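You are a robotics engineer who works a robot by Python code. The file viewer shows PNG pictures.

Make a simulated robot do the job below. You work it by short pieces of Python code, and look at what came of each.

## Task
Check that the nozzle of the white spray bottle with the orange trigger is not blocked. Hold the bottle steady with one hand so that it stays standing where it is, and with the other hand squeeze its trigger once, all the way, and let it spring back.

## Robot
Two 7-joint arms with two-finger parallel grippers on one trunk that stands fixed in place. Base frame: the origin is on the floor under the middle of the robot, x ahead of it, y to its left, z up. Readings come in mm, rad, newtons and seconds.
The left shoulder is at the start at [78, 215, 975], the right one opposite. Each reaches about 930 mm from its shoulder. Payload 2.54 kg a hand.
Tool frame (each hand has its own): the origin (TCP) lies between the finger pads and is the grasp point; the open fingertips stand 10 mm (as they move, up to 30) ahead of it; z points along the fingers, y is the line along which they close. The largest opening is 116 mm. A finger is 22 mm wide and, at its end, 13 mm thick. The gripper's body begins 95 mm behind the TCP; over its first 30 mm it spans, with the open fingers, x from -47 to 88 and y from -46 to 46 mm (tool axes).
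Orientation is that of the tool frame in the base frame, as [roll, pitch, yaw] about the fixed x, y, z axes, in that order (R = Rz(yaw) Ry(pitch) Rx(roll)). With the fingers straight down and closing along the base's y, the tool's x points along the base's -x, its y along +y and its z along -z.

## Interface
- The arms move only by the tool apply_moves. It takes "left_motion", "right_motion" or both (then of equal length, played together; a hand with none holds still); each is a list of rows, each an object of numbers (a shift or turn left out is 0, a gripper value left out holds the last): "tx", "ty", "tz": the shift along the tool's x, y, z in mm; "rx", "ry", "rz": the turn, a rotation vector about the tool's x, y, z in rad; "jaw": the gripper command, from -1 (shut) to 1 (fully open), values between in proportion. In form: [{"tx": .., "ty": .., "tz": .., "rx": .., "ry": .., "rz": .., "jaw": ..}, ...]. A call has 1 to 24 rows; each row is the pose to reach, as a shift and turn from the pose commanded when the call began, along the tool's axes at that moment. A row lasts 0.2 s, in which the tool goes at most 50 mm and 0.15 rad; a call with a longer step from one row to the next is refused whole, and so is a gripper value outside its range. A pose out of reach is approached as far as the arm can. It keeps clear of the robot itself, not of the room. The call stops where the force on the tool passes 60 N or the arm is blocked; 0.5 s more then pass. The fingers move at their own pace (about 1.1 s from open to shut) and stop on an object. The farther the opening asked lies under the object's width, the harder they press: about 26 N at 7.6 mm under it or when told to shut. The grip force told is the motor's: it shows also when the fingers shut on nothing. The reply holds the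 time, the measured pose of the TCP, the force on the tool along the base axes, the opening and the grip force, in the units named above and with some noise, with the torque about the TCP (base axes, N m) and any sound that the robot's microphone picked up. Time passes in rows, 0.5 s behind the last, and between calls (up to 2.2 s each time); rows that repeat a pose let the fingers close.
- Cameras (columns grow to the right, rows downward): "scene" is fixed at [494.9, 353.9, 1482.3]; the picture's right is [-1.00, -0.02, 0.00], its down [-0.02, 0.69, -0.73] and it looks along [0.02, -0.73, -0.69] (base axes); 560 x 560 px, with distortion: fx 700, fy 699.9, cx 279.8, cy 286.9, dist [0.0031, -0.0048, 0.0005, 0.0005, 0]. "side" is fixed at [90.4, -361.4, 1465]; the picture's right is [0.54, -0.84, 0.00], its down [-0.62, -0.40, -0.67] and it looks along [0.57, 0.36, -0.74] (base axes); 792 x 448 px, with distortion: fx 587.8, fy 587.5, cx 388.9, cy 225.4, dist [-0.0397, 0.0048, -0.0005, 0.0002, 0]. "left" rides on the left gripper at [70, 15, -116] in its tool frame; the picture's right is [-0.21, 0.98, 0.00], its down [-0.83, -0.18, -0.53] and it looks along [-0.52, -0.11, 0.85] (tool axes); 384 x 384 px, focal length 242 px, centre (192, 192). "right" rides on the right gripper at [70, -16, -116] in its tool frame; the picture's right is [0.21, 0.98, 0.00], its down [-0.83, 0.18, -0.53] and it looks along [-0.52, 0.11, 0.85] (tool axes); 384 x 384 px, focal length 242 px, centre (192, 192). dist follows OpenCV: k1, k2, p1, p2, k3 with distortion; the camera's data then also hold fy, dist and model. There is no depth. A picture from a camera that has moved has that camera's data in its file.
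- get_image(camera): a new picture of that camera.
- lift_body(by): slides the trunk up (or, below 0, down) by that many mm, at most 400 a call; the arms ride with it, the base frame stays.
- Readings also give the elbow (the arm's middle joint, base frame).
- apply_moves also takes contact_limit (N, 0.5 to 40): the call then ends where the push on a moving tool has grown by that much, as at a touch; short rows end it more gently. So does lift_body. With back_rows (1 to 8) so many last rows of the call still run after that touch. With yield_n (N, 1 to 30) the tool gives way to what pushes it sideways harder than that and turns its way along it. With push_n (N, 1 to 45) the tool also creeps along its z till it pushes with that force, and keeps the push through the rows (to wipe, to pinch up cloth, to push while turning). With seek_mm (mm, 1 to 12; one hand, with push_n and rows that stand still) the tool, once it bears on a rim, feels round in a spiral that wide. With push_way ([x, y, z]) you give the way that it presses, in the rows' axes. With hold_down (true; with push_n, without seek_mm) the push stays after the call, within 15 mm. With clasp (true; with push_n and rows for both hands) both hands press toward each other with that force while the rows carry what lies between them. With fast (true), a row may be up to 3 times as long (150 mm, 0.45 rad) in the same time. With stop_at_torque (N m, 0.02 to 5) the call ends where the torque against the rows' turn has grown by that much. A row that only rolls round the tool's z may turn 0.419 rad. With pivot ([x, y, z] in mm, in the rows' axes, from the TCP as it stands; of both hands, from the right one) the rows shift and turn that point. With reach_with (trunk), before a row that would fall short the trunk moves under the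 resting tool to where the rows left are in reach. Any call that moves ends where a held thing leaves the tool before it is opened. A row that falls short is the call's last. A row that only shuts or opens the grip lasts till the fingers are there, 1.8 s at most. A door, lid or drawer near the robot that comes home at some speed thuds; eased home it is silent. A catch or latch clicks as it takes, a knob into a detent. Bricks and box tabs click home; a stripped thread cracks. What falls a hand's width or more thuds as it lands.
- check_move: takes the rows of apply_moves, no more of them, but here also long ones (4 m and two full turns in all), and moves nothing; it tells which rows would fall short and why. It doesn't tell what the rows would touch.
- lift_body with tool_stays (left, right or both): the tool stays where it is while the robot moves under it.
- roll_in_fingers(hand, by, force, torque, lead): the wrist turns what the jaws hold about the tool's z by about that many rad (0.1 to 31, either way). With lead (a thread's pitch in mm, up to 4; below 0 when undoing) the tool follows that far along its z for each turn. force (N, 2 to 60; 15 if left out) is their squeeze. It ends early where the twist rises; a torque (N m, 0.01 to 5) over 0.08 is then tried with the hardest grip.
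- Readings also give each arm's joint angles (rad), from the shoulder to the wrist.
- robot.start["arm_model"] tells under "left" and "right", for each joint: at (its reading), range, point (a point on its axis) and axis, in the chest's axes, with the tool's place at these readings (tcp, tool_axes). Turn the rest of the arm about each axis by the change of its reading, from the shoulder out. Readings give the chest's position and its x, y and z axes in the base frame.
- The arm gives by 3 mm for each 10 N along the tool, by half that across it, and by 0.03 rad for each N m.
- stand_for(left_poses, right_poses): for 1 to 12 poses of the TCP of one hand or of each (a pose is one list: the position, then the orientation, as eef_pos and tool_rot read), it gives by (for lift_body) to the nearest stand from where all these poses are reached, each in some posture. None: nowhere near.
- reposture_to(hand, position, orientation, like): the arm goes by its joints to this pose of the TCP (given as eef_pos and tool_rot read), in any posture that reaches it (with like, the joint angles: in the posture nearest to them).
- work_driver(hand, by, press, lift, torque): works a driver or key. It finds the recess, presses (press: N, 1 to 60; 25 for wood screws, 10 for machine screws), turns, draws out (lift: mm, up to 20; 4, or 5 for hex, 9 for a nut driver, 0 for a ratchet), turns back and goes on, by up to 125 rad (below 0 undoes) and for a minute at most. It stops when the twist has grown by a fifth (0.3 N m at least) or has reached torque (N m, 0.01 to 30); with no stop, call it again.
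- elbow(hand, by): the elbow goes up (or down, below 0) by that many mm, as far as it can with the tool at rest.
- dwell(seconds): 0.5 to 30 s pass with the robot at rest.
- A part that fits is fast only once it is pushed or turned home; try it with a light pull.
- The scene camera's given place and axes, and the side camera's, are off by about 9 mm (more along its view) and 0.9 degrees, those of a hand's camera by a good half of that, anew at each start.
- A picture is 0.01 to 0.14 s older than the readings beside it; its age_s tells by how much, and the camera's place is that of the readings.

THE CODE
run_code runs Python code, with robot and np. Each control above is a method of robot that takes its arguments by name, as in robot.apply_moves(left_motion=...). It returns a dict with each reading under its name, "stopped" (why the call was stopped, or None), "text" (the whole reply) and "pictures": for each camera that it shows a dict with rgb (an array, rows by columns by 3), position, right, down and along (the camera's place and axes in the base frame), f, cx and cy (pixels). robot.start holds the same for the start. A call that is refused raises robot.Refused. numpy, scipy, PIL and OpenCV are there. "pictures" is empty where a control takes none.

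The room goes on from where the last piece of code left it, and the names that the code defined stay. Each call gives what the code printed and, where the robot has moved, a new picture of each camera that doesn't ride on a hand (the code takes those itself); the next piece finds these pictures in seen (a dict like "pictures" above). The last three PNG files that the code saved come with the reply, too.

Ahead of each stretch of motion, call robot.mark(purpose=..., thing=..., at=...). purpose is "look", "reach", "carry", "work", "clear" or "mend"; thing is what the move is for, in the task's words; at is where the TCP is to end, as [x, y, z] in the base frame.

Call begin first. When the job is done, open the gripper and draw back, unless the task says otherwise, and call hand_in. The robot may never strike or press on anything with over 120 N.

Request:
begin()

```text
The code runs in /workdir/runs/start0.
clock: 0.0
left_eef_pos: [333.4, 27.0, 1059.0]
left_tool_rot: [-3.139, -0.001, -3.142]
left_force: [0.7, -0.5, 0.2]
left_torque: [0.0, -0.03, 0.0]
left_width: 116.0
left_grip_force: 0.0
left_joint angles: [2.056, 0.382, -1.089, 1.843, -0.89, 2.011, -1.405]
left_elbow: [368.9, 327.2, 1140.4]
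right_eef_pos: [326.1, -244.4, 979.8]
right_tool_rot: [-3.141, 0.001, -3.141]
right_force: [0.7, 0.1, 0.1]
right_torque: [-0.02, 0.01, -0.02]
right_width: 116.0
right_grip_force: 0.0
right_joint angles: [0.101, 2.3, 0.475, 2.208, -0.66, 1.522, -2.381]
right_elbow: [70.6, -473.1, 1219.0]
trunk travel left (down, up): [-212.0, 77.0]
chest position: [47.3, 0.2, 974.6]
chest axes: [[1.0, 0.0, 0.0], [0.0, 1.0, 0.0], [0.0, 0.0, 1.0]]
at 0 s; pictures: scene, side
```

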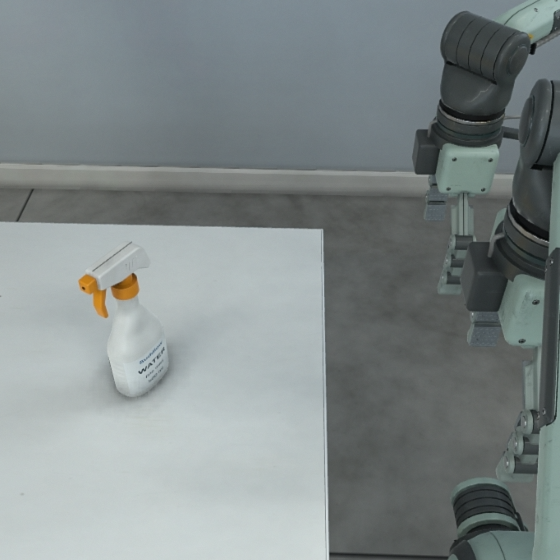

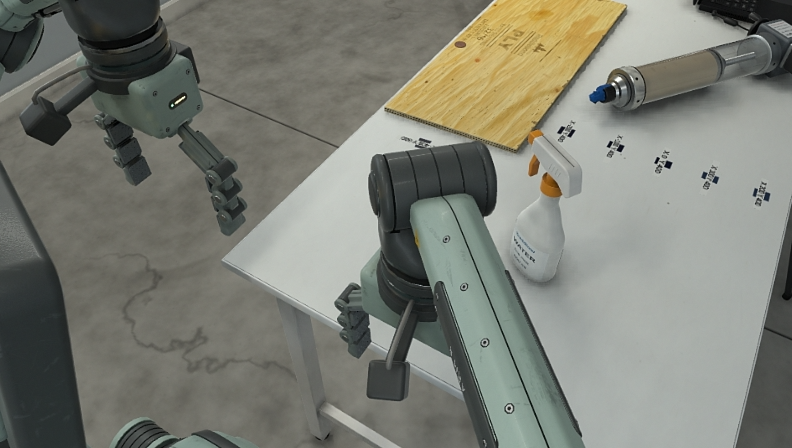

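```python
from PIL import Image
import cv2, json
S=robot.start
print(S.keys())
print({k:v for k,v in S.items() if k not in('pictures','text')})
for k,p in S['pictures'].items():
    print(k,{a:b for a,b in p.items() if a!='rgb'})
def crop(p,box,s,name):
    im=Image.fromarray(np.asarray(p['rgb']).astype(np.uint8)).crop(box)
    im=im.resize((im.width*s,im.height*s),Image.BICUBIC); im.save(name)
crop(S['pictures']['scene'],(60,225,200,415),6,'a.png')
crop(S['pictures']['side'],(480,110,620,300),6,'b.png')
```

```text
dict_keys(['stopped', 'text', 'clock', 'left_eef_pos', 'left_tool_rot', 'left_force', 'left_torque', 'left_width', 'left_grip_force', 'left_joint angles', 'left_elbow', 'right_eef_pos', 'right_tool_rot', 'right_force', 'right_torque', 'right_width', 'right_grip_force', 'right_joint angles', 'right_elbow', 'trunk travel left (down, up)', 'chest position', 'chest axes', 'pictures', 'arm_model'])
{'stopped': None, 'clock': 0.0, 'left_eef_pos': [333.4, 27.0, 1059.0], 'left_tool_rot': [-3.139, -0.001, -3.142], 'left_force': [0.7, -0.5, 0.2], 'left_torque': [0.0, -0.03, 0.0], 'left_width': 116.0, 'left_grip_force': 0.0, 'left_joint angles': [2.056, 0.382, -1.089, 1.843, -0.89, 2.011, -1.405], 'left_elbow': [368.9, 327.2, 1140.4], 'right_eef_pos': [326.1, -244.4, 979.8], 'right_tool_rot': [-3.141, 0.001, -3.141], 'right_force': [0.7, 0.1, 0.1], 'right_torque': [-0.02, 0.01, -0.02], 'right_width': 116.0, 'right_grip_force': 0.0, 'right_joint angles': [0.101, 2.3, 0.475, 2.208, -0.66, 1.522, -2.381], 'right_elbow': [70.6, -473.1, 1219.0], 'trunk travel left (down, up)': [-212.0, 77.0], 'chest position': [47.3, 0.2, 974.6], 'chest axes': [[1.0, 0.0, 0.0], [0.0, 1.0, 0.0], [0.0, 0.0, 1.0]], 'arm_model': {'left': {'at': [2.0567, 0.38135, -1.08874, 1.84377, -0.89047, 2.00992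, -1.40551], 'range': [[-1.15192, 2.96706], [-0.40143, 2.56563], [-2.56563, 2.56563], [0.03491, 2.51327], [-2.86234, 2.86234], [-2.00713, 2.00713], [-3.00197, 3.00197]], 'point': [[30.0, 150.6, 0.0], [30.0, 215.0, 0.0], [116.2, 254.1, 45.5], [318.8, 328.8, 163.0], [318.8, 234.5, 220.8], [284.3, 28.2, 319.3], [284.3, 28.1, 264.3]], 'axis': [[0.0, -1.0, 0.0], [-0.467, 0.0, 0.8843], [-0.8207, -0.3722, -0.4334], [0.5664, -0.4304, -0.7029], [0.149, 0.8923, -0.4262], [0.9864, -0.1645, 0.0006], [-0.0004, 0.0012, 1.0]], 'slides': [False, False, False, False, False, False, False], 'tcp': [284.4, 27.9, 84.3], 'tool_axes': [[-1.0, -0.0001, -0.0004], [-0.0001, 1.0, -0.0012], [0.0004, -0.0012, -1.0]]}, 'right': {'at': [0.1021, 2.30052, 0.47525, 2.20749, -0.66043, 1.52193, -2.38098], 'range': [[-1.15192, 2.96706], [-0.40143, 2.56563], [-2.56563, 2.56563], [0.03491, 2.51327], [-2.86234, 2.86234], [-2.00713, 2.00713], [-3.00197, 3.00197]], 'point': [[30.0, -150.6, 0.0], [30.0, -215.0, 0.0], [22.9, -293.3, 69.6], [23.2, -469.8, 240.7], [111.0, -403.2, 251.2], [278.3, -244.0, 239.9], [278.3, -244.0, 184.9]], 'axis': [[0.0, -1.0, 0.0], [-0.9948, 0.0, -0.1019], [-0.0679, -0.7453, 0.6633], [-0.5228, 0.5928, 0.6126], [0.7236, 0.6885, -0.0487], [-0.6893, 0.7245, -0.0001], [0.0001, 0.0, -1.0]], 'slides': [False, False, False, False, False, False, False], 'tcp': [278.3, -244.0, 4.9], 'tool_axes': [[-1.0, 0.0, -0.0001], [0.0, 1.0, 0.0], [0.0001, 0.0, -1.0]]}}}
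scene {'position': array([ 494.9,  353.9, 1482.3]), 'right': array([-0.9997, -0.0249,  0.    ]), 'down': array([-0.0172,  0.6873, -0.7261]), 'along': array([ 0.0181, -0.7259, -0.6876]), 'f': 700.0, 'cx': 279.8, 'cy': 286.9, 'fy': 699.9, 'dist': array([ 0.0031, -0.0048,  0.0005,  0.0005,  0.    ]), 'model': 'radial', 'age_s': 0.041}
right {'position': array([ 256.6, -259.1, 1097. ]), 'right': array([-2.151e-01,  9.766e-01,  2.000e-04]), 'down': array([0.8259, 0.1818, 0.5337]), 'along': array([ 0.5211,  0.1149, -0.8457]), 'f': 242.2, 'cx': 192.0, 'cy': 192.0, 'age_s': 0.033}
left {'position': array([ 261.3,   43.4, 1176.9]), 'right': array([ 2.142e-01,  9.768e-01, -8.000e-04]), 'down': array([ 0.8258, -0.1806,  0.5342]), 'along': array([ 0.5217, -0.1152, -0.8453]), 'f': 242.2, 'cx': 192.0, 'cy': 192.0, 'age_s': 0.023}
side {'position': array([  90.4, -361.4, 1465. ]), 'right': array([ 0.5409, -0.8411,  0.    ]), 'down': array([-0.6225, -0.4003, -0.6725]), 'along': array([ 0.5657,  0.3637, -0.7401]), 'f': 587.8, 'cx': 388.9, 'cy': 225.4, 'fy': 587.5, 'dist': array([-0.0397,  0.0048, -0.0005,  0.0002,  0.    ]), 'model': 'radial', 'age_s': 0.039}
at 0 s; pictures: a.png, b.png
```

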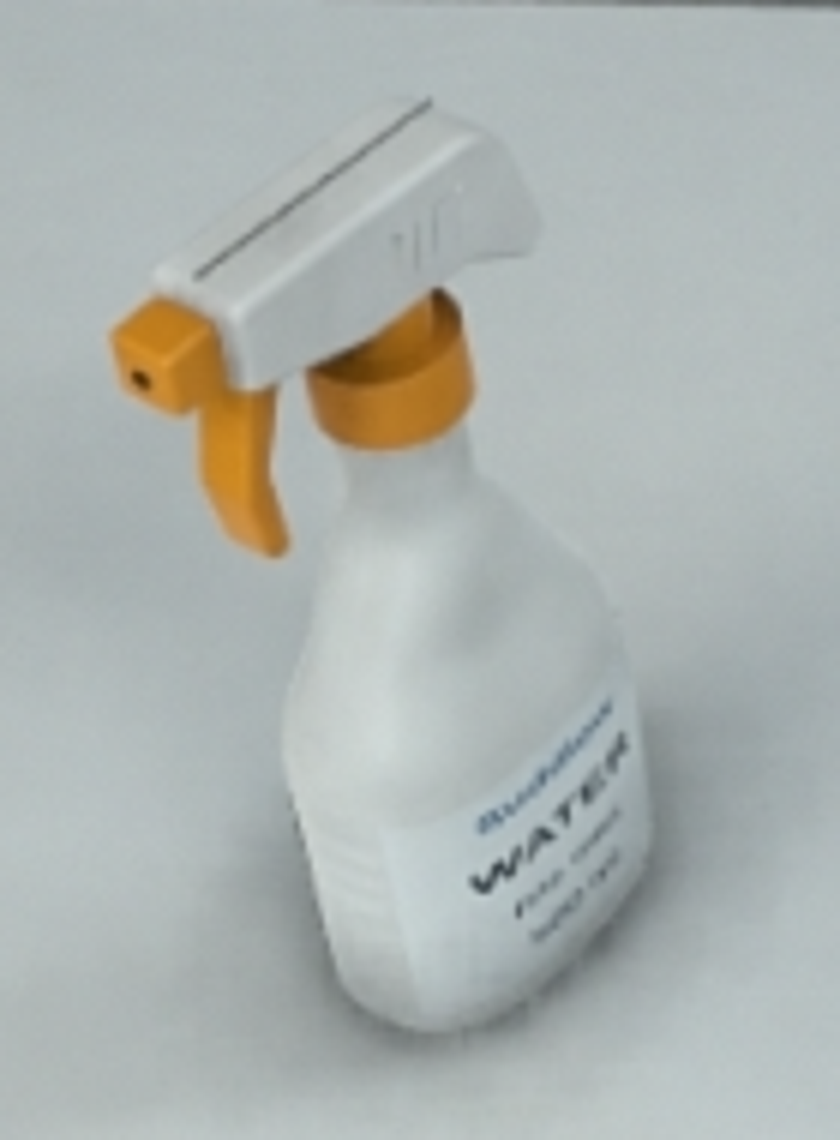

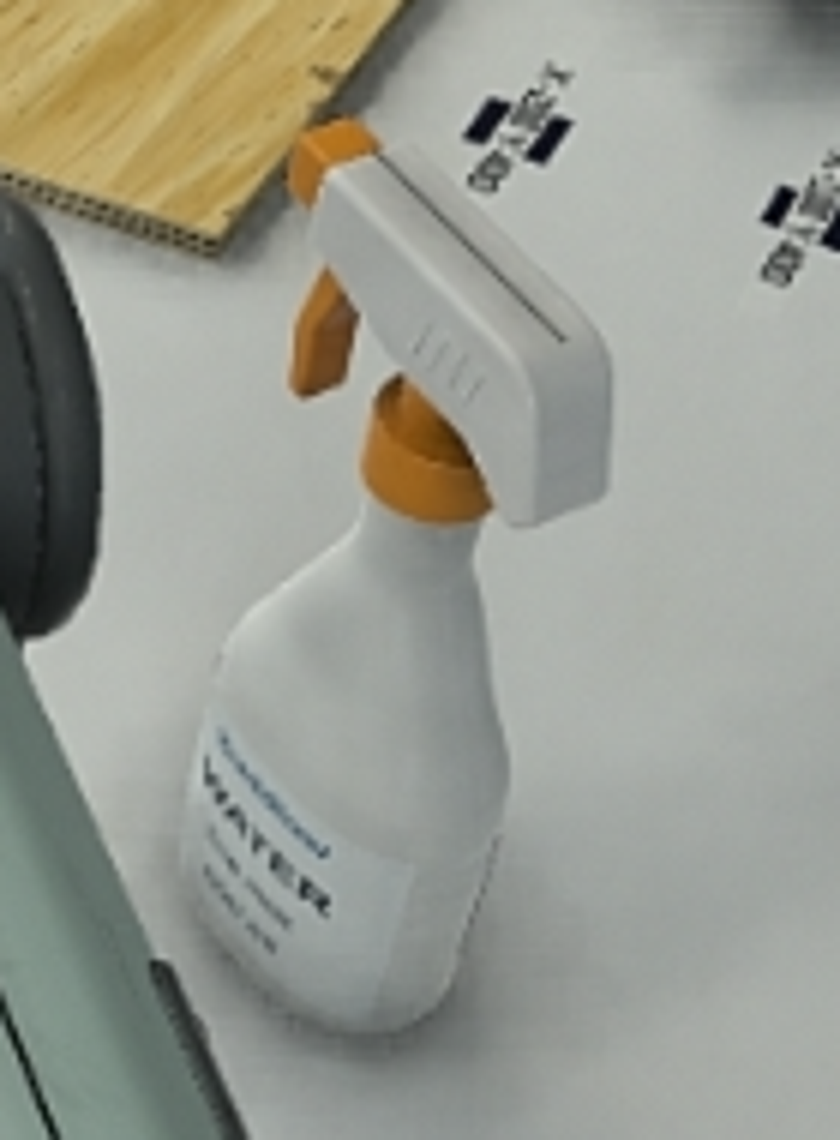

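```python
def ray(p,uv):
    K=np.array([[p['f'],0,p['cx']],[0,p.get('fy',p['f']),p['cy']],[0,0,1]])
    d=p.get('dist',np.zeros(5))
    x,y=cv2.undistortPoints(np.array([[uv]],float),K,np.array(d,float))[0,0]
    v=p['along']+x*p['right']+y*p['down']
    return np.array(p['position']),v/np.linalg.norm(v)
def tri(obs):
    A=np.zeros((3,3));b=np.zeros(3);rs=[]
    for p,uv in obs:
        o,v=ray(p,uv);M=np.eye(3)-np.outer(v,v);A+=M;b+=M@o;rs.append((o,M))
    X=np.linalg.solve(A,b)
    return X,[round(float(np.linalg.norm(M@(X-o))),1) for o,M in rs]
def proj(p,X):
    X=np.atleast_2d(X).astype(float)
    K=np.array([[p['f'],0,p['cx']],[0,p.get('fy',p['f']),p['cy']],[0,0,1]])
    R=np.array([p['right'],p['down'],p['along']])
    Xc=(X-p['position'])@R.T
    return cv2.projectPoints(Xc,np.zeros(3),np.zeros(3),K,np.array(p.get('dist',np.zeros(5)),float))[0][:,0]
def onz(p,uv,z):
    o,v=ray(p,uv);return o+v*(z-o[2])/v[2]
P=S['pictures'];sc=P['scene'];sd=P['side']
A=lambda u,v:(60+u/6-.5,225+v/6-.5)
B=lambda u,v:(480+u/6-.5,110+v/6-.5)
for n,a,b in [('seam front',(196,277),(379,154)),('seam back',(432,101),(567,341)),('trigger tip',(268,550),(315,388)),('tail bottom L',(535,252),(525,527)),('collar',(391,385),(430,462)),('nozzle top',(160,325),(335,141)),('base',(490,925),(335,930))]:
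    print(n,*tri([(sc,A(*a)),(sd,B(*b))]))
print(tri([(sc,(323,229)),(sd,(222,262))]))
for z in (700,740,760):
  print(z,onz(sc,(323,229),z),onz(sc,(328,555),z),onz(sd,(222,262),z),onz(sd,(460,391),z))
crop(P['left'],(0,0,384,384),2,'a.png');crop(P['right'],(0,0,384,384),2,'b.png')
```

```text
seam front [ 711.86435752 -203.42258842  973.33640772] [0.5, 0.5]
seam back [ 680.08856152 -259.49636625  969.16718038] [0.0, 0.0]
trigger tip [ 710.53172968 -202.22162226  903.8829625 ] [0.5, 0.5]
tail bottom L [ 667.08846812 -264.58079446  926.96617031] [0.7, 0.7]
collar [ 691.33078661 -237.04173481  914.2222613 ] [1.2, 1.2]
nozzle top [ 715.84317076 -192.61221994  970.44830419] [1.5, 1.5]
base [ 697.92396188 -244.14880253  740.83285263] [0.5, 0.5]
(array([ 376.9110202 ,  -86.38195512, 1084.19902395]), [99.7, 99.7])
700 [ 442.33342863 -623.83219769  700.        ] [448.56177409 -22.5633403  700.        ] [454.84021125 204.24017805 700.        ] [ 464.64708484 -239.49257227  700.        ]
740 [ 445.02122469 -573.83949935  740.        ] [450.93110688  -3.314288   740.        ] [435.78451393 174.66422103 740.        ] [ 445.07860981 -245.86681686  740.        ]
760 [ 446.36512272 -548.84315018  760.        ] [452.11577327   6.31023815 760.        ] [426.25666527 159.87624252 760.        ] [ 435.2943723  -249.05393915  760.        ]
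at 0 s; pictures: a.png, b.png
```

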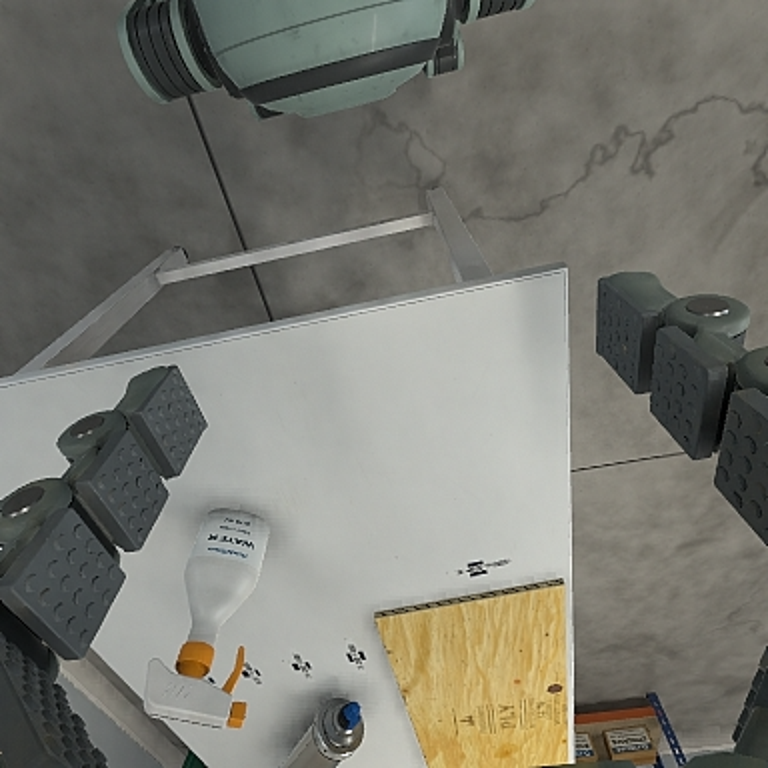

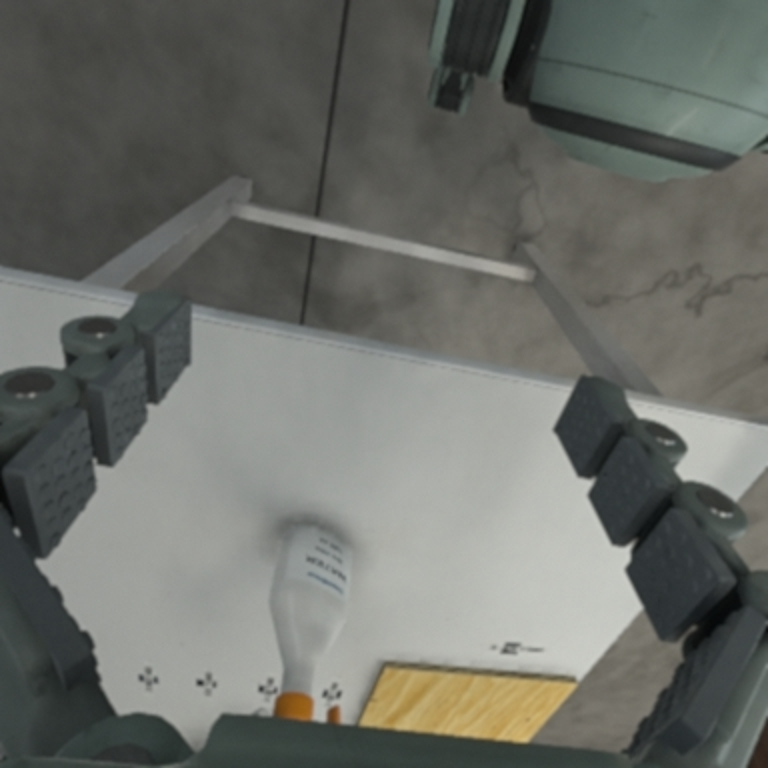

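```python
def avg(cam,n=6):
    ps=[robot.get_image(camera=cam)['pictures'][cam] for i in range(n)]
    p=dict(ps[-1]);p['rgb']=np.mean([np.asarray(q['rgb'],float) for q in ps],0)
    for k in('position','right','down','along'): p[k]=np.mean([q[k] for q in ps],0)
    return p
L0=avg('left');R0=avg('right');sc=avg('scene');sd=avg('side')
crop(L0,(60,245,150,375),9,'a.png');crop(R0,(115,250,205,370),9,'b.png')
crop(sd,(0,0,500,448),2,'c.png')
```

```text
at 0 s; pictures: a.png, b.png, c.png
```

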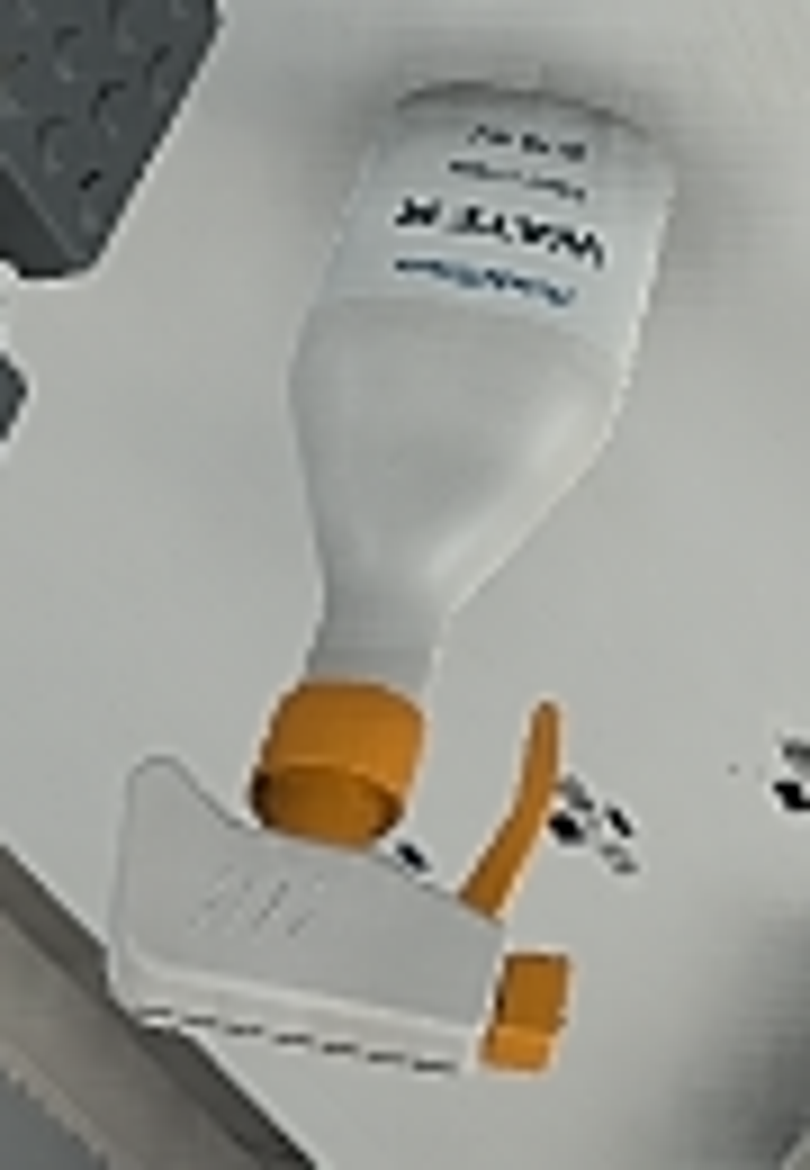

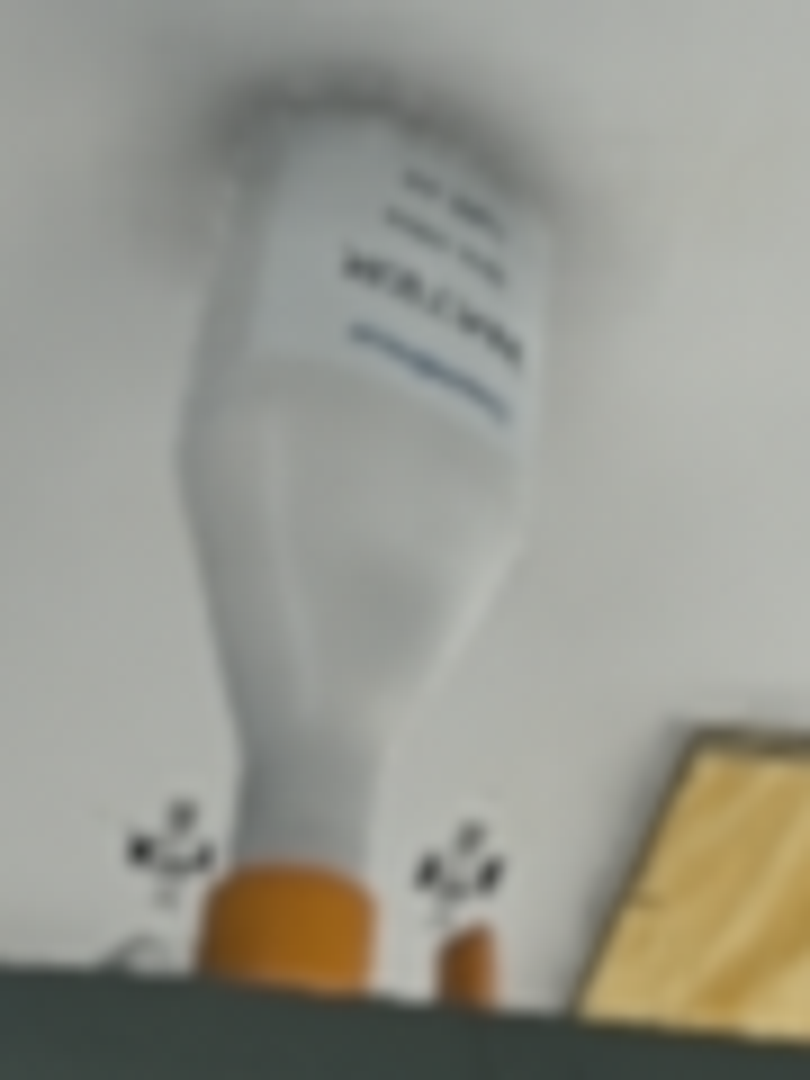

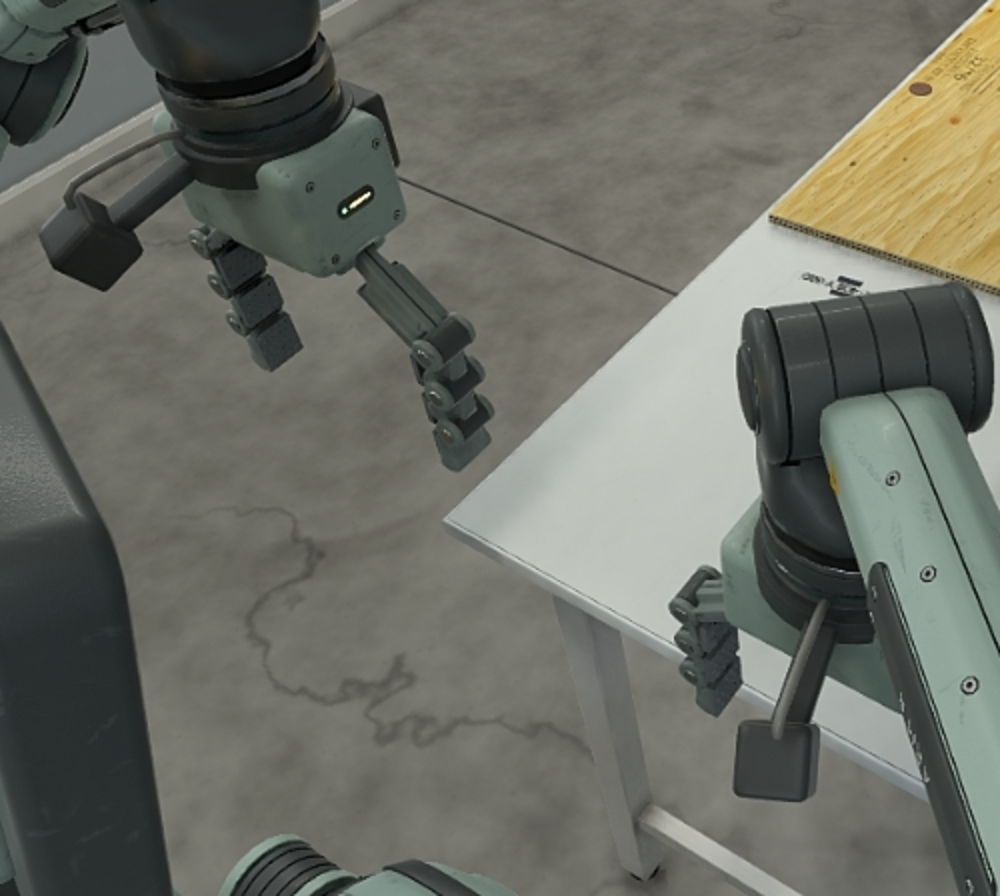

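```python
C=lambda u,v:(60+u/9-.5,245+v/9-.5)
D=lambda u,v:(115+u/9-.5,250+v/9-.5)
print('seamF',tri([(sc,A(196,277)),(sd,B(379,154)),(L0,C(460,1069))]))
print('seamB',tri([(sc,A(432,101)),(sd,B(567,341)),(L0,C(143,1015))]))
print('trig',tri([(sc,A(268,550)),(sd,B(318,390)),(L0,C(545,703)),(R0,D(474,925))]))
print('W',tri([(sc,A(478,888)),(sd,B(208,775)),(L0,C(598,252)),(R0,D(517,357))]))
print('R',tri([(sc,A(626,748)),(sd,B(326,910)),(L0,C(400,212)),(R0,D(348,262))]))
print('table corner',tri([(sd,(222,260)),(L0,(283.5,133))]))
print('board corner',tri([(sd,(516,151.5)),(L0,(187.5,308.5)),(R0,(192.5,331.5))]))
print('board corner2',tri([(sd,(384.5,107.5)),(L0,(281.5,291)),(R0,(288,340))]))
def rect(p,O,ex,ey,xr,yr,s=4,grid=10):
    xs=np.arange(xr[0]*s,xr[1]*s)/s; ys=np.arange(yr[1]*s,yr[0]*s,-1)/s
    X,Y=np.meshgrid(xs,ys)
    pts=O+X[...,None]*ex+Y[...,None]*ey
    uv=proj(p,pts.reshape(-1,3)).reshape(X.shape+(2,)).astype(np.float32)
    im=cv2.remap(np.asarray(p['rgb']).astype(np.uint8),uv[...,0],uv[...,1],cv2.INTER_CUBIC)
    ov=im.copy()
    for x in range(xr[0],xr[1],grid):
        cv2.line(ov,(int((x-xr[0])*s),0),(int((x-xr[0])*s),im.shape[0]),(255,0,0) if x==0 else (0,0,255),1)
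    for y in range(yr[0],yr[1],grid):
        cv2.line(ov,(0,int((yr[1]-y)*s)),(im.shape[1],int((yr[1]-y)*s)),(0,0,255),1)
    im=cv2.addWeighted(im,.8,ov,.2,0)
    for x in range(xr[0],xr[1],grid*2): cv2.putText(im,str(x),(int((x-xr[0])*s),12),0,.4,(200,0,0))
    for y in range(yr[0],yr[1],grid*2): cv2.putText(im,str(y),(0,int((yr[1]-y)*s)),0,.4,(200,0,0))
    return im
th=np.arctan2(56.07,31.78);print(np.degrees(th))
f=np.array([np.cos(th),np.sin(th),0]);l=np.array([-f[1],f[0],0]);up=np.array([0,0,1.])
O=np.array([692,-237.5,0])
Image.fromarray(np.hstack([rect(p,O,f,up,(-60,80),(720,1000),3) for p in (sc,sd,L0)])).save('a.png')
```

```text
seamF (array([ 711.44011677, -204.05371645,  973.50356983]), [0.9, 0.8, 1.1])
seamB (array([ 679.94507149, -259.15604417,  970.46906176]), [0.8, 1.0, 1.5])
trig (array([ 710.8164629 , -204.45326362,  898.68035813]), [2.8, 3.8, 2.5, 6.5])
W (array([ 683.83931017, -208.01387034,  792.99463315]), [4.1, 2.3, 2.2, 5.0])
R (array([ 658.41422208, -250.2038127 ,  793.23898151]), [3.3, 1.8, 4.0, 4.8])
table corner (array([439.09168019, 176.22412592, 741.88828674]), [1.1, 1.1])
board corner (array([ 916.53463423, -112.44115471,  749.74130478]), [4.5, 5.5, 8.2])
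board corner2 (array([901.92985502, 164.19162961, 746.449799  ]), [7.6, 3.7, 6.3])
60.4558036249692
at 0 s; pictures: a.png
```

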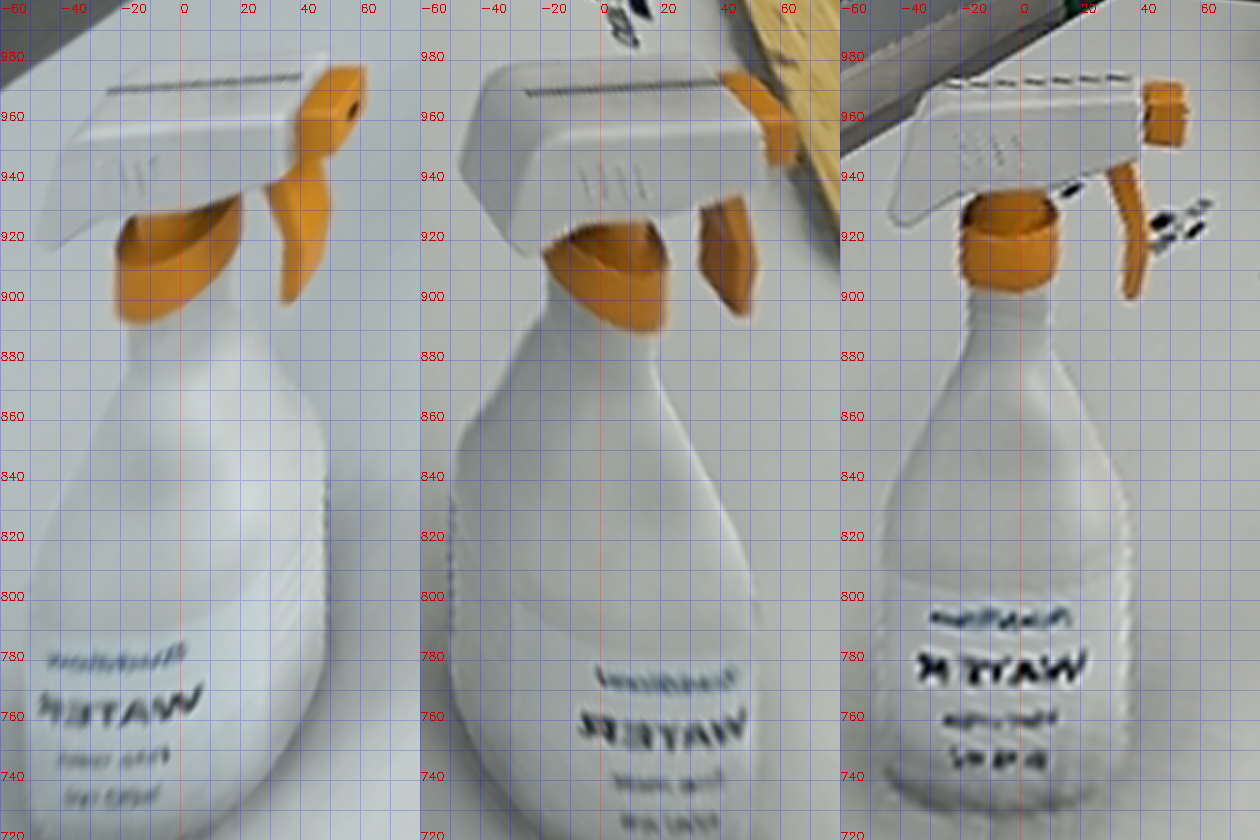

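```python
from scipy.spatial.transform import Rotation as Rot, Slerp
def Rof(rpy): return Rot.from_euler('xyz',rpy).as_matrix()
RL=Rof(S['left_tool_rot']);pL=np.array(S['left_eef_pos'])
RR=Rof(S['right_tool_rot']);pR=np.array(S['right_eef_pos'])
Image.fromarray(np.hstack([rect(L0,pL+RL[:,1]*s,RL[:,0],RL[:,2],(-40,40),(-100,30),6) for s in (58,-58)])).save('a.png')
Image.fromarray(np.hstack([rect(sc,pR,RR[:,0],-RR[:,2],(-100,120),(-30,300),2.5),rect(sd,pL,RL[:,0],-RL[:,2],(-100,120),(-30,300),2.5)])).save('b.png')
def frame(d,tilt,camup):
    z=d*np.cos(tilt)-up*np.sin(tilt); x=d*np.sin(tilt)+up*np.cos(tilt)
    if not camup:x=-x
    return np.column_stack([x,np.cross(z,x),z])
def row(p0,R0_,p,R,jaw=None):
    t=R0_.T@(p-p0);r=Rot.from_matrix(R0_.T@R).as_rotvec()
    d=dict(zip(['tx','ty','tz','rx','ry','rz'],map(float,np.r_[t,r])))
    if jaw is not None:d['jaw']=float(jaw)
    return d
O=np.array([691,-239.5,0])
for cu,t in((0,32),(1,15)):
    R=frame(f,np.radians(t),cu);p=O+up*790-5*f
    print('R',cu,Rot.from_matrix(RR.T@R).magnitude(),robot.check_move(right_motion=[row(pR,RR,p-110*R[:,2],R),row(pR,RR,p,R)])['text'])
for cu,t in((0,0),(0,15),(1,0)):
    R=frame(-l,np.radians(t),cu);p=O+up*912+13*f
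    print('L',cu,Rot.from_matrix(RL.T@R).magnitude(),robot.check_move(left_motion=[row(pL,RL,p-110*R[:,2],R),row(pL,RL,p,R)])['text'])
```

```text
R 0 1.427338966102531 right hand would fall short: row 1, 2 (row 1: joint 7 at its end (1 is at the shoulder); short by 170.0 mm and 0.698 rad; another posture of the arm reaches the last pose; with reach_with the robot looks for a place from which the rows are in reach)
R 1 2.3209712582787914 every row is in reach
L 0 1.6360528759931041 left hand would fall short: row 1, 2 (row 1: joint 5 at its end (1 is at the shoulder); short by 29.0 mm and 0.122 rad; another posture of the arm reaches the last pose; with reach_with the robot looks for a place from which the rows are in reach)
L 0 1.3930438311364826 every row is in reach
L 1 2.777317995123598 every row is in reach
at 0 s; pictures: scene, side, a.png, b.png
```

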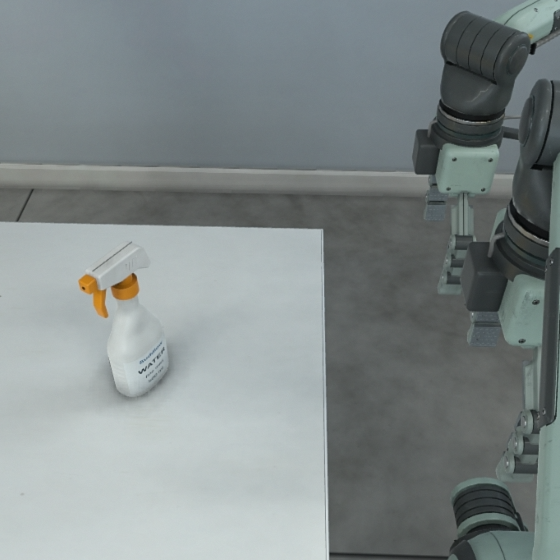

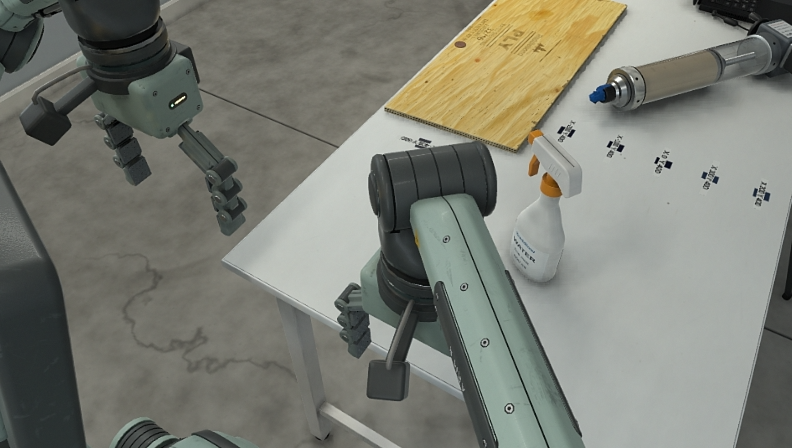

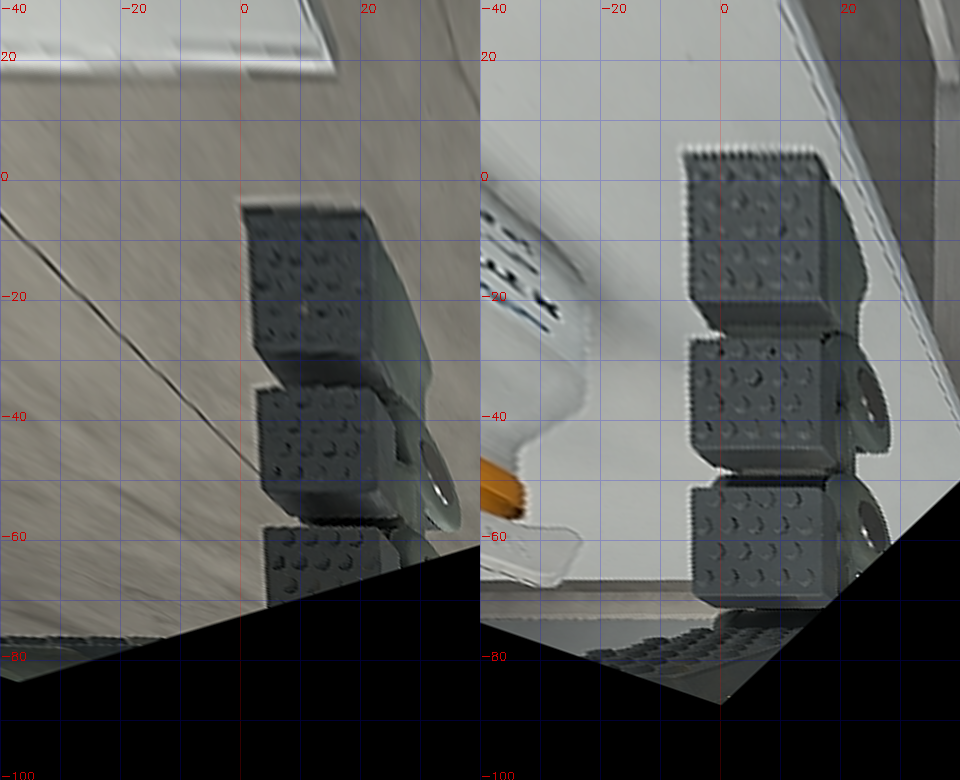

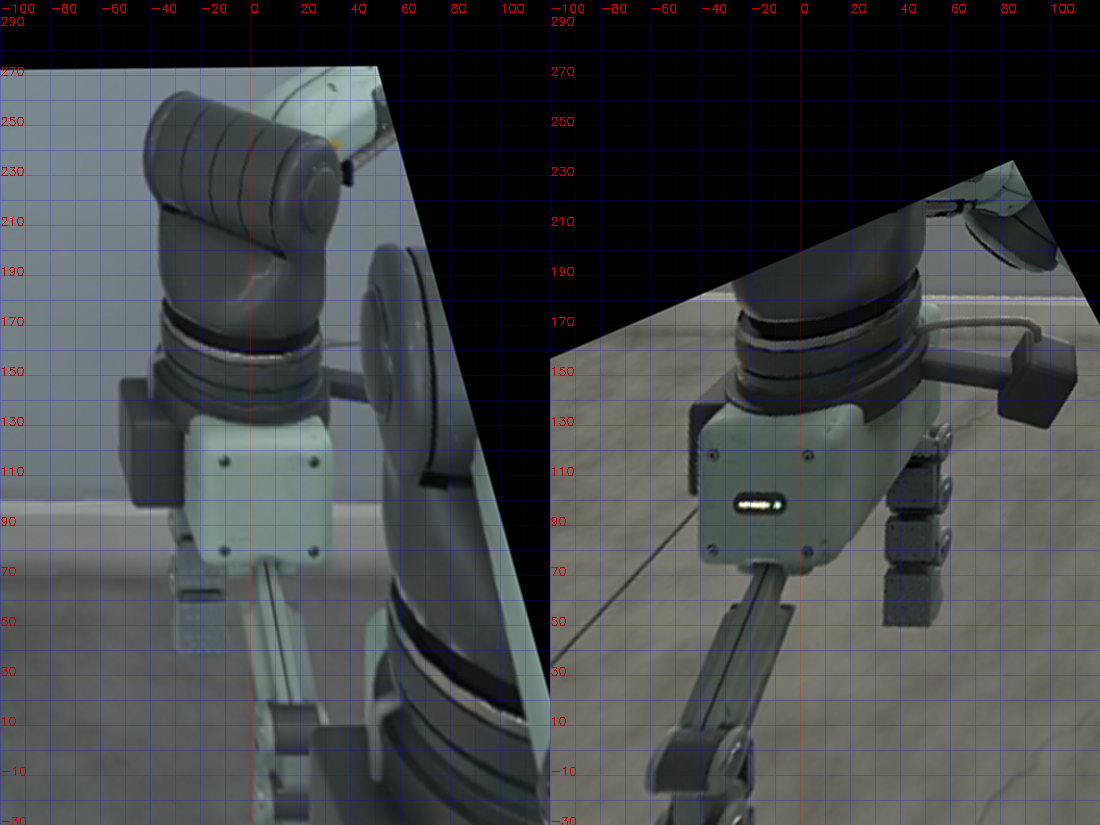

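```python
def box(x,y,z,st=12):
    g=[np.linspace(a,b,max(2,int(abs(b-a)/st)+1)) for a,b in(x,y,z)]
    return np.stack(np.meshgrid(*g),-1).reshape(-1,3)
def handpts(w,cy):
    h=w/2
    return np.vstack([box((-15,15),(h,h+25),(-70,20)),box((-15,15),(-h-25,-h),(-70,20)),box((-50,32),(-50,50),(-150,-95)),box((30,95),(cy-22,cy+22),(-155,-105)),box((-40,40),(-40,40),(-275,-150))])
from scipy.spatial import cKDTree
bot=np.vstack([box((-42,42),(-29,29),(742,850),8),box((-18,45),(-17,17),(850,940),8),box((-42,58),(-15,15),(926,975),8)])@np.array([f,l,up])+O
bt=cKDTree(bot)
def ease(n,a=.25):
    t=(np.arange(n)+.5)/n; v=np.minimum(1,np.minimum(t,1-t)/a); s=np.cumsum(v); return s/s[-1]
def path(p0,R0_,p1,R1,n):
    rv=Rot.from_matrix(R0_.T@R1).as_rotvec()
    return [(p0+(p1-p0)*s,R0_@Rot.from_rotvec(rv*s).as_matrix()) for s in ease(n)]
RRg=frame(f,np.radians(15),1);pRg=O+up*797-8*f
pRpre=pRg-100*RRg[:,2]
n=21
pr=path(pR,RR,pRpre,RRg,n)
for t in(0,5,8,10,12):
    RLg=frame(-l,np.radians(t),0);pLg=O+up*905+13*f+8*l
    pLpre=pLg-95*RLg[:,2]
    pl=path(pL,RL,pLpre,RLg,n)
    print(t,robot.check_move(left_motion=[row(pL,RL,*q) for q in pl+[(pLg,RLg),(pLg-15*f-10*l,RLg)]],right_motion=[row(pR,RR,*q) for q in pr+[(pRg,RRg)]*2])['text'])
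for (a,Ra),(b,Rb) in zip(pl,pr):
    Pa=handpts(116,15)@Ra.T+a;Pb=handpts(116,-16)@Rb.T+b
    print(np.round(a-235*Ra[:,2]),np.round(b-235*Rb[:,2]),round(cKDTree(Pa).query(Pb)[0].min()),round(bt.query(Pa)[0].min()),round(bt.query(Pb)[0].min()),round(Pa[:,2].min()),round(Pb[:,2].min()))
```

```text
0 left hand would fall short: row 18, 19, 20, 21, 22, 23 (row 18: joint 5 at its end (1 is at the shoulder); short by 8.0 mm and 0.035 rad; another posture of the arm reaches the last pose; with reach_with the robot looks for a place from which the rows are in reach)
5 left hand would fall short: row 20, 21, 22, 23 (row 20: joint 5 at its end (1 is at the shoulder); short by 8.0 mm and 0.035 rad; another posture of the arm reaches the last pose; with reach_with the robot looks for a place from which the rows are in reach)
8 left hand would fall short: row 20, 21, 22 (row 20: joint 5 at its end (1 is at the shoulder); short by 4.0 mm and 0.017 rad; another posture of the arm reaches the last pose; with reach_with the robot looks for a place from which the rows are in reach)
10 every row is in reach
12 every row is in reach
[ 333.   27. 1293.] [ 329. -247. 1214.] 105 377 296 1038 958
[ 333.   25. 1291.] [ 338. -254. 1211.] 104 371 289 1034 953
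[ 332.   21. 1286.] [ 352. -266. 1205.] 102 360 275 1029 945
[ 330.   16. 1279.] [ 371. -284. 1197.] 99 346 256 1022 934
[ 329.   10. 1269.] [ 394. -307. 1185.] 96 327 229 1012 919
[ 328.    4. 1255.] [ 418. -334. 1169.] 94 306 199 1002 904
[ 327.   -2. 1240.] [ 440. -361. 1150.] 94 285 173 991 889
[ 328.   -8. 1223.] [ 459. -387. 1130.] 97 264 153 982 876
[ 329.  -14. 1204.] [ 475. -412. 1109.] 102 243 132 972 863
[ 331.  -19. 1184.] [ 488. -435. 1086.] 110 223 109 964 852
[ 335.  -24. 1163.] [ 499. -457. 1062.] 118 203 87 955 842
[ 340.  -29. 1140.] [ 508. -476. 1037.] 124 183 67 947 833
[ 346.  -34. 1116.] [ 514. -492. 1012.] 131 164 47 940 826
[ 354.  -40. 1091.] [ 519. -505.  987.] 124 146 38 932 820
[ 364.  -45. 1066.] [ 522. -516.  962.] 111 127 36 918 814
[ 375.  -51. 1039.] [ 525. -523.  938.] 100 109 34 898 810
[ 387.  -56. 1016.] [ 526. -527.  918.] 91 93 35 882 807
[396. -60. 997.] [ 527. -528.  902.] 84 80 39 869 805
[403. -63. 984.] [ 527. -528.  892.] 78 71 44 861 803
[408. -64. 976.] [ 527. -528.  886.] 75 65 47 855 800
[410. -65. 974.] [ 527. -528.  884.] 74 63 49 854 799
at 0 s; pictures: scene, side
```

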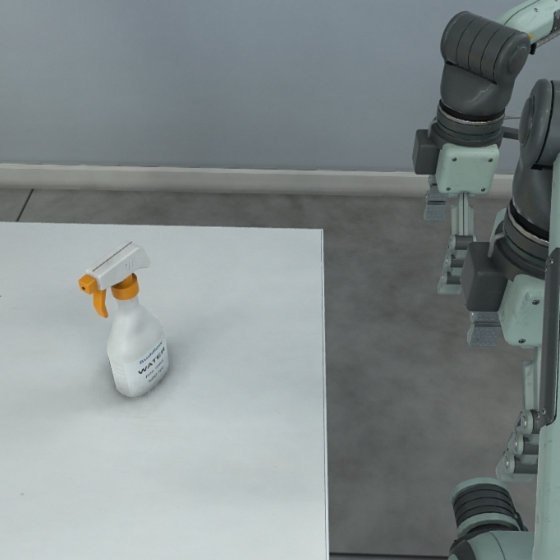

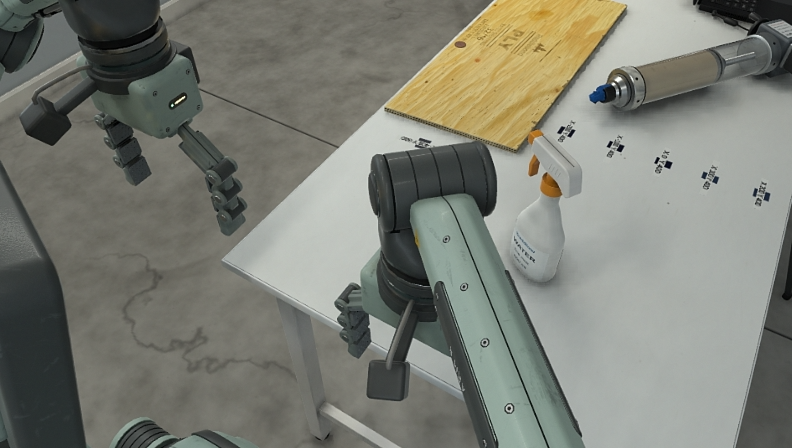

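```python
AM=S['arm_model'];ch=np.array(S['chest position'])
def fk(h,q):
    m=AM[h];R=np.eye(3);t=np.zeros(3);ax=[];pt=[]
    for i in range(7):
        a=np.array(m['axis'][i]);a/=np.linalg.norm(a);p=np.array(m['point'][i])
        ax.append(R@a);pt.append(R@p+t+ch)
        Ri=Rot.from_rotvec(a*(q[i]-m['at'][i])).as_matrix()
        t=R@(p-Ri@p)+t;R=R@Ri
    return R@np.array(m['tcp'])+t+ch,R@np.array(m['tool_axes']).T,np.array(ax),np.array(pt)
def follow(h,poses):
    q=np.array(AM[h]['at']);out=[]
    for p,R in poses:
        for it in range(40):
            a,Ra,ax,pt=fk(h,q)
            e=np.r_[(p-a)/300,Rot.from_matrix(R@Ra.T).as_rotvec()]
            J=np.vstack([np.cross(ax,a-pt).T/300,ax.T])
            q=q+.3*J.T@np.linalg.solve(J@J.T+1e-4*np.eye(6),e)
        out.append((q.copy(),pt[3]))
    return out
np.set_printoptions(precision=2,suppress=True,linewidth=150)
for cu,t in((0,12),(0,15),(1,0),(1,5)):
    RLg=frame(-l,np.radians(t),cu);pLg=O+up*905+13*f+8*l
    pLpre=pLg-95*RLg[:,2]
    pl=path(pL,RL,pLpre,RLg,21)+[(pLg,RLg)]
    print(cu,t)
    for q,e in follow('left',pl)[2::3]+follow('left',pl)[-1:]:print(q,e)
    for dy in(-.07,0,.07):
        Rr=Rot.from_rotvec([0,0,dy]).as_matrix()@RLg
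        print(robot.check_move(left_motion=[row(pL,RL,*q) for q in pl[:-1]+[(pLpre,Rr),(pLg,Rr)]])['text'])
for q,e in follow('right',pr+[(pRg,RRg)])[::3]:print(q,e)
```

```text
0 12
[ 2.05  0.37 -1.1   1.85 -0.99  1.98 -1.45] [ 369.49  323.98 1134.97]
[ 2.01  0.34 -1.14  1.91 -1.25  1.88 -1.56] [ 377.44  315.06 1125.83]
[ 1.96  0.32 -1.22  1.99 -1.58  1.72 -1.63] [ 387.15  308.38 1109.63]
[ 1.89  0.31 -1.35  2.04 -1.95  1.54 -1.66] [ 397.97  302.03 1086.66]
[ 1.8   0.28 -1.5   2.03 -2.37  1.36 -1.64] [ 409.84  292.26 1054.61]
[ 1.7   0.24 -1.63  1.95 -2.76  1.2  -1.59] [ 419.19  279.51 1018.2 ]
[ 1.66  0.23 -1.66  1.9  -2.89  1.14 -1.56] [ 421.72  273.95 1003.76]
[ 1.62  0.08 -1.68  1.52 -2.91  0.92 -1.6 ] [427.58 222.08 988.02]
left hand would fall short: row 23 (row 23: joint 5 at its end (1 is at the shoulder); short by 81.0 mm and 0.017 rad; another posture of the arm reaches the last pose; with reach_with the robot looks for a place from which the rows are in reach)
every row is in reach
every row is in reach
0 15
[ 2.05  0.37 -1.1   1.85 -0.98  1.99 -1.45] [ 369.61  323.68 1134.96]
[ 2.01  0.34 -1.13  1.9  -1.24  1.89 -1.56] [ 377.78  313.86 1125.94]
[ 1.96  0.32 -1.22  1.96 -1.56  1.73 -1.65] [ 387.52  306.33 1110.19]
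[ 1.9   0.3  -1.33  2.01 -1.91  1.55 -1.69] [ 398.09  299.67 1088.12]
[ 1.81  0.27 -1.48  2.   -2.3   1.36 -1.68] [ 409.51  290.25 1057.85]
[ 1.72  0.24 -1.6   1.93 -2.67  1.19 -1.64] [ 418.69  278.13 1023.76]
[ 1.68  0.22 -1.63  1.88 -2.79  1.14 -1.62] [ 421.3   272.84 1010.15]
[ 1.62  0.07 -1.66  1.51 -2.81  0.92 -1.67] [427.45 220.91 991.58]
every row is in reach
every row is in reach
every row is in reach
1 0
[ 2.01  0.42 -1.09  1.84 -0.93  1.92 -1.36] [ 369.27  340.81 1122.59]
[ 1.87  0.53 -1.1   1.89 -1.05  1.62 -1.17] [ 370.98  377.84 1075.71]
[ 1.7   0.65 -1.13  2.01 -1.26  1.2  -0.87] [ 363.27  413.07 1019.26]
[ 1.53  0.68 -1.22  2.13 -1.78  0.79 -0.29] [360.91 421.28 969.92]
[ 1.17  0.49 -1.13  2.13 -2.65  0.84  0.44] [372.94 362.72 857.29]
[ 0.87  0.19 -1.05  1.99 -3.25  0.97  0.77] [348.04 263.7  757.18]
[ 0.79  0.08 -1.03  1.9  -3.44  0.99  0.88] [333.41 225.43 735.38]
[ 0.91 -0.06 -1.    1.53 -3.43  0.8   0.92] [359.72 177.79 770.23]
every row is in reach
every row is in reach
every row is in reach
1 5
[ 2.02  0.41 -1.1   1.84 -0.93  1.92 -1.35] [ 369.07  339.9  1123.74]
[ 1.89  0.52 -1.11  1.88 -1.04  1.63 -1.15] [ 371.08  374.26 1080.98]
[ 1.73  0.63 -1.15  1.99 -1.26  1.23 -0.83] [ 365.41  407.1  1030.21]
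[ 1.59  0.66 -1.24  2.1  -1.73  0.85 -0.25] [365.1  415.   987.84]
[ 1.3   0.49 -1.2   2.12 -2.55  0.89  0.5 ] [385.02 364.6  897.69]
[ 1.05  0.23 -1.14  1.99 -3.11  1.08  0.88] [380.07 277.95 809.33]
[ 0.98  0.13 -1.13  1.91 -3.27  1.12  0.99] [372.85 244.17 788.23]
[ 1.06 -0.   -1.12  1.53 -3.27  0.9   1.01] [387.64 196.82 812.51]
every row is in reach
every row is in reach
every row is in reach
[ 0.1   2.3   0.47  2.2  -0.66  1.52 -2.38] [  71.9  -470.34 1214.55]
[ 0.02  2.26  0.39  2.11 -0.64  1.48 -2.33] [  92.03 -479.22 1204.32]
[-0.16  2.19  0.3   1.92 -0.54  1.4  -2.26] [ 128.43 -495.98 1177.65]
[-0.36  2.12  0.27  1.72 -0.36  1.31 -2.19] [ 161.11 -510.53 1143.19]
[-0.59  2.06  0.31  1.56 -0.13  1.21 -2.12] [ 188.17 -520.27 1106.15]
[-0.84  2.03  0.4   1.44  0.15  1.08 -2.05] [ 210.69 -524.59 1070.23]
[-1.    2.03  0.47  1.4   0.37  0.98 -2.02] [ 224.22 -524.58 1047.81]
[-1.22  2.21  0.63  1.37  0.57  0.82 -2.11] [ 287.36 -489.01 1034.51]
at 0 s; pictures: scene, side
```

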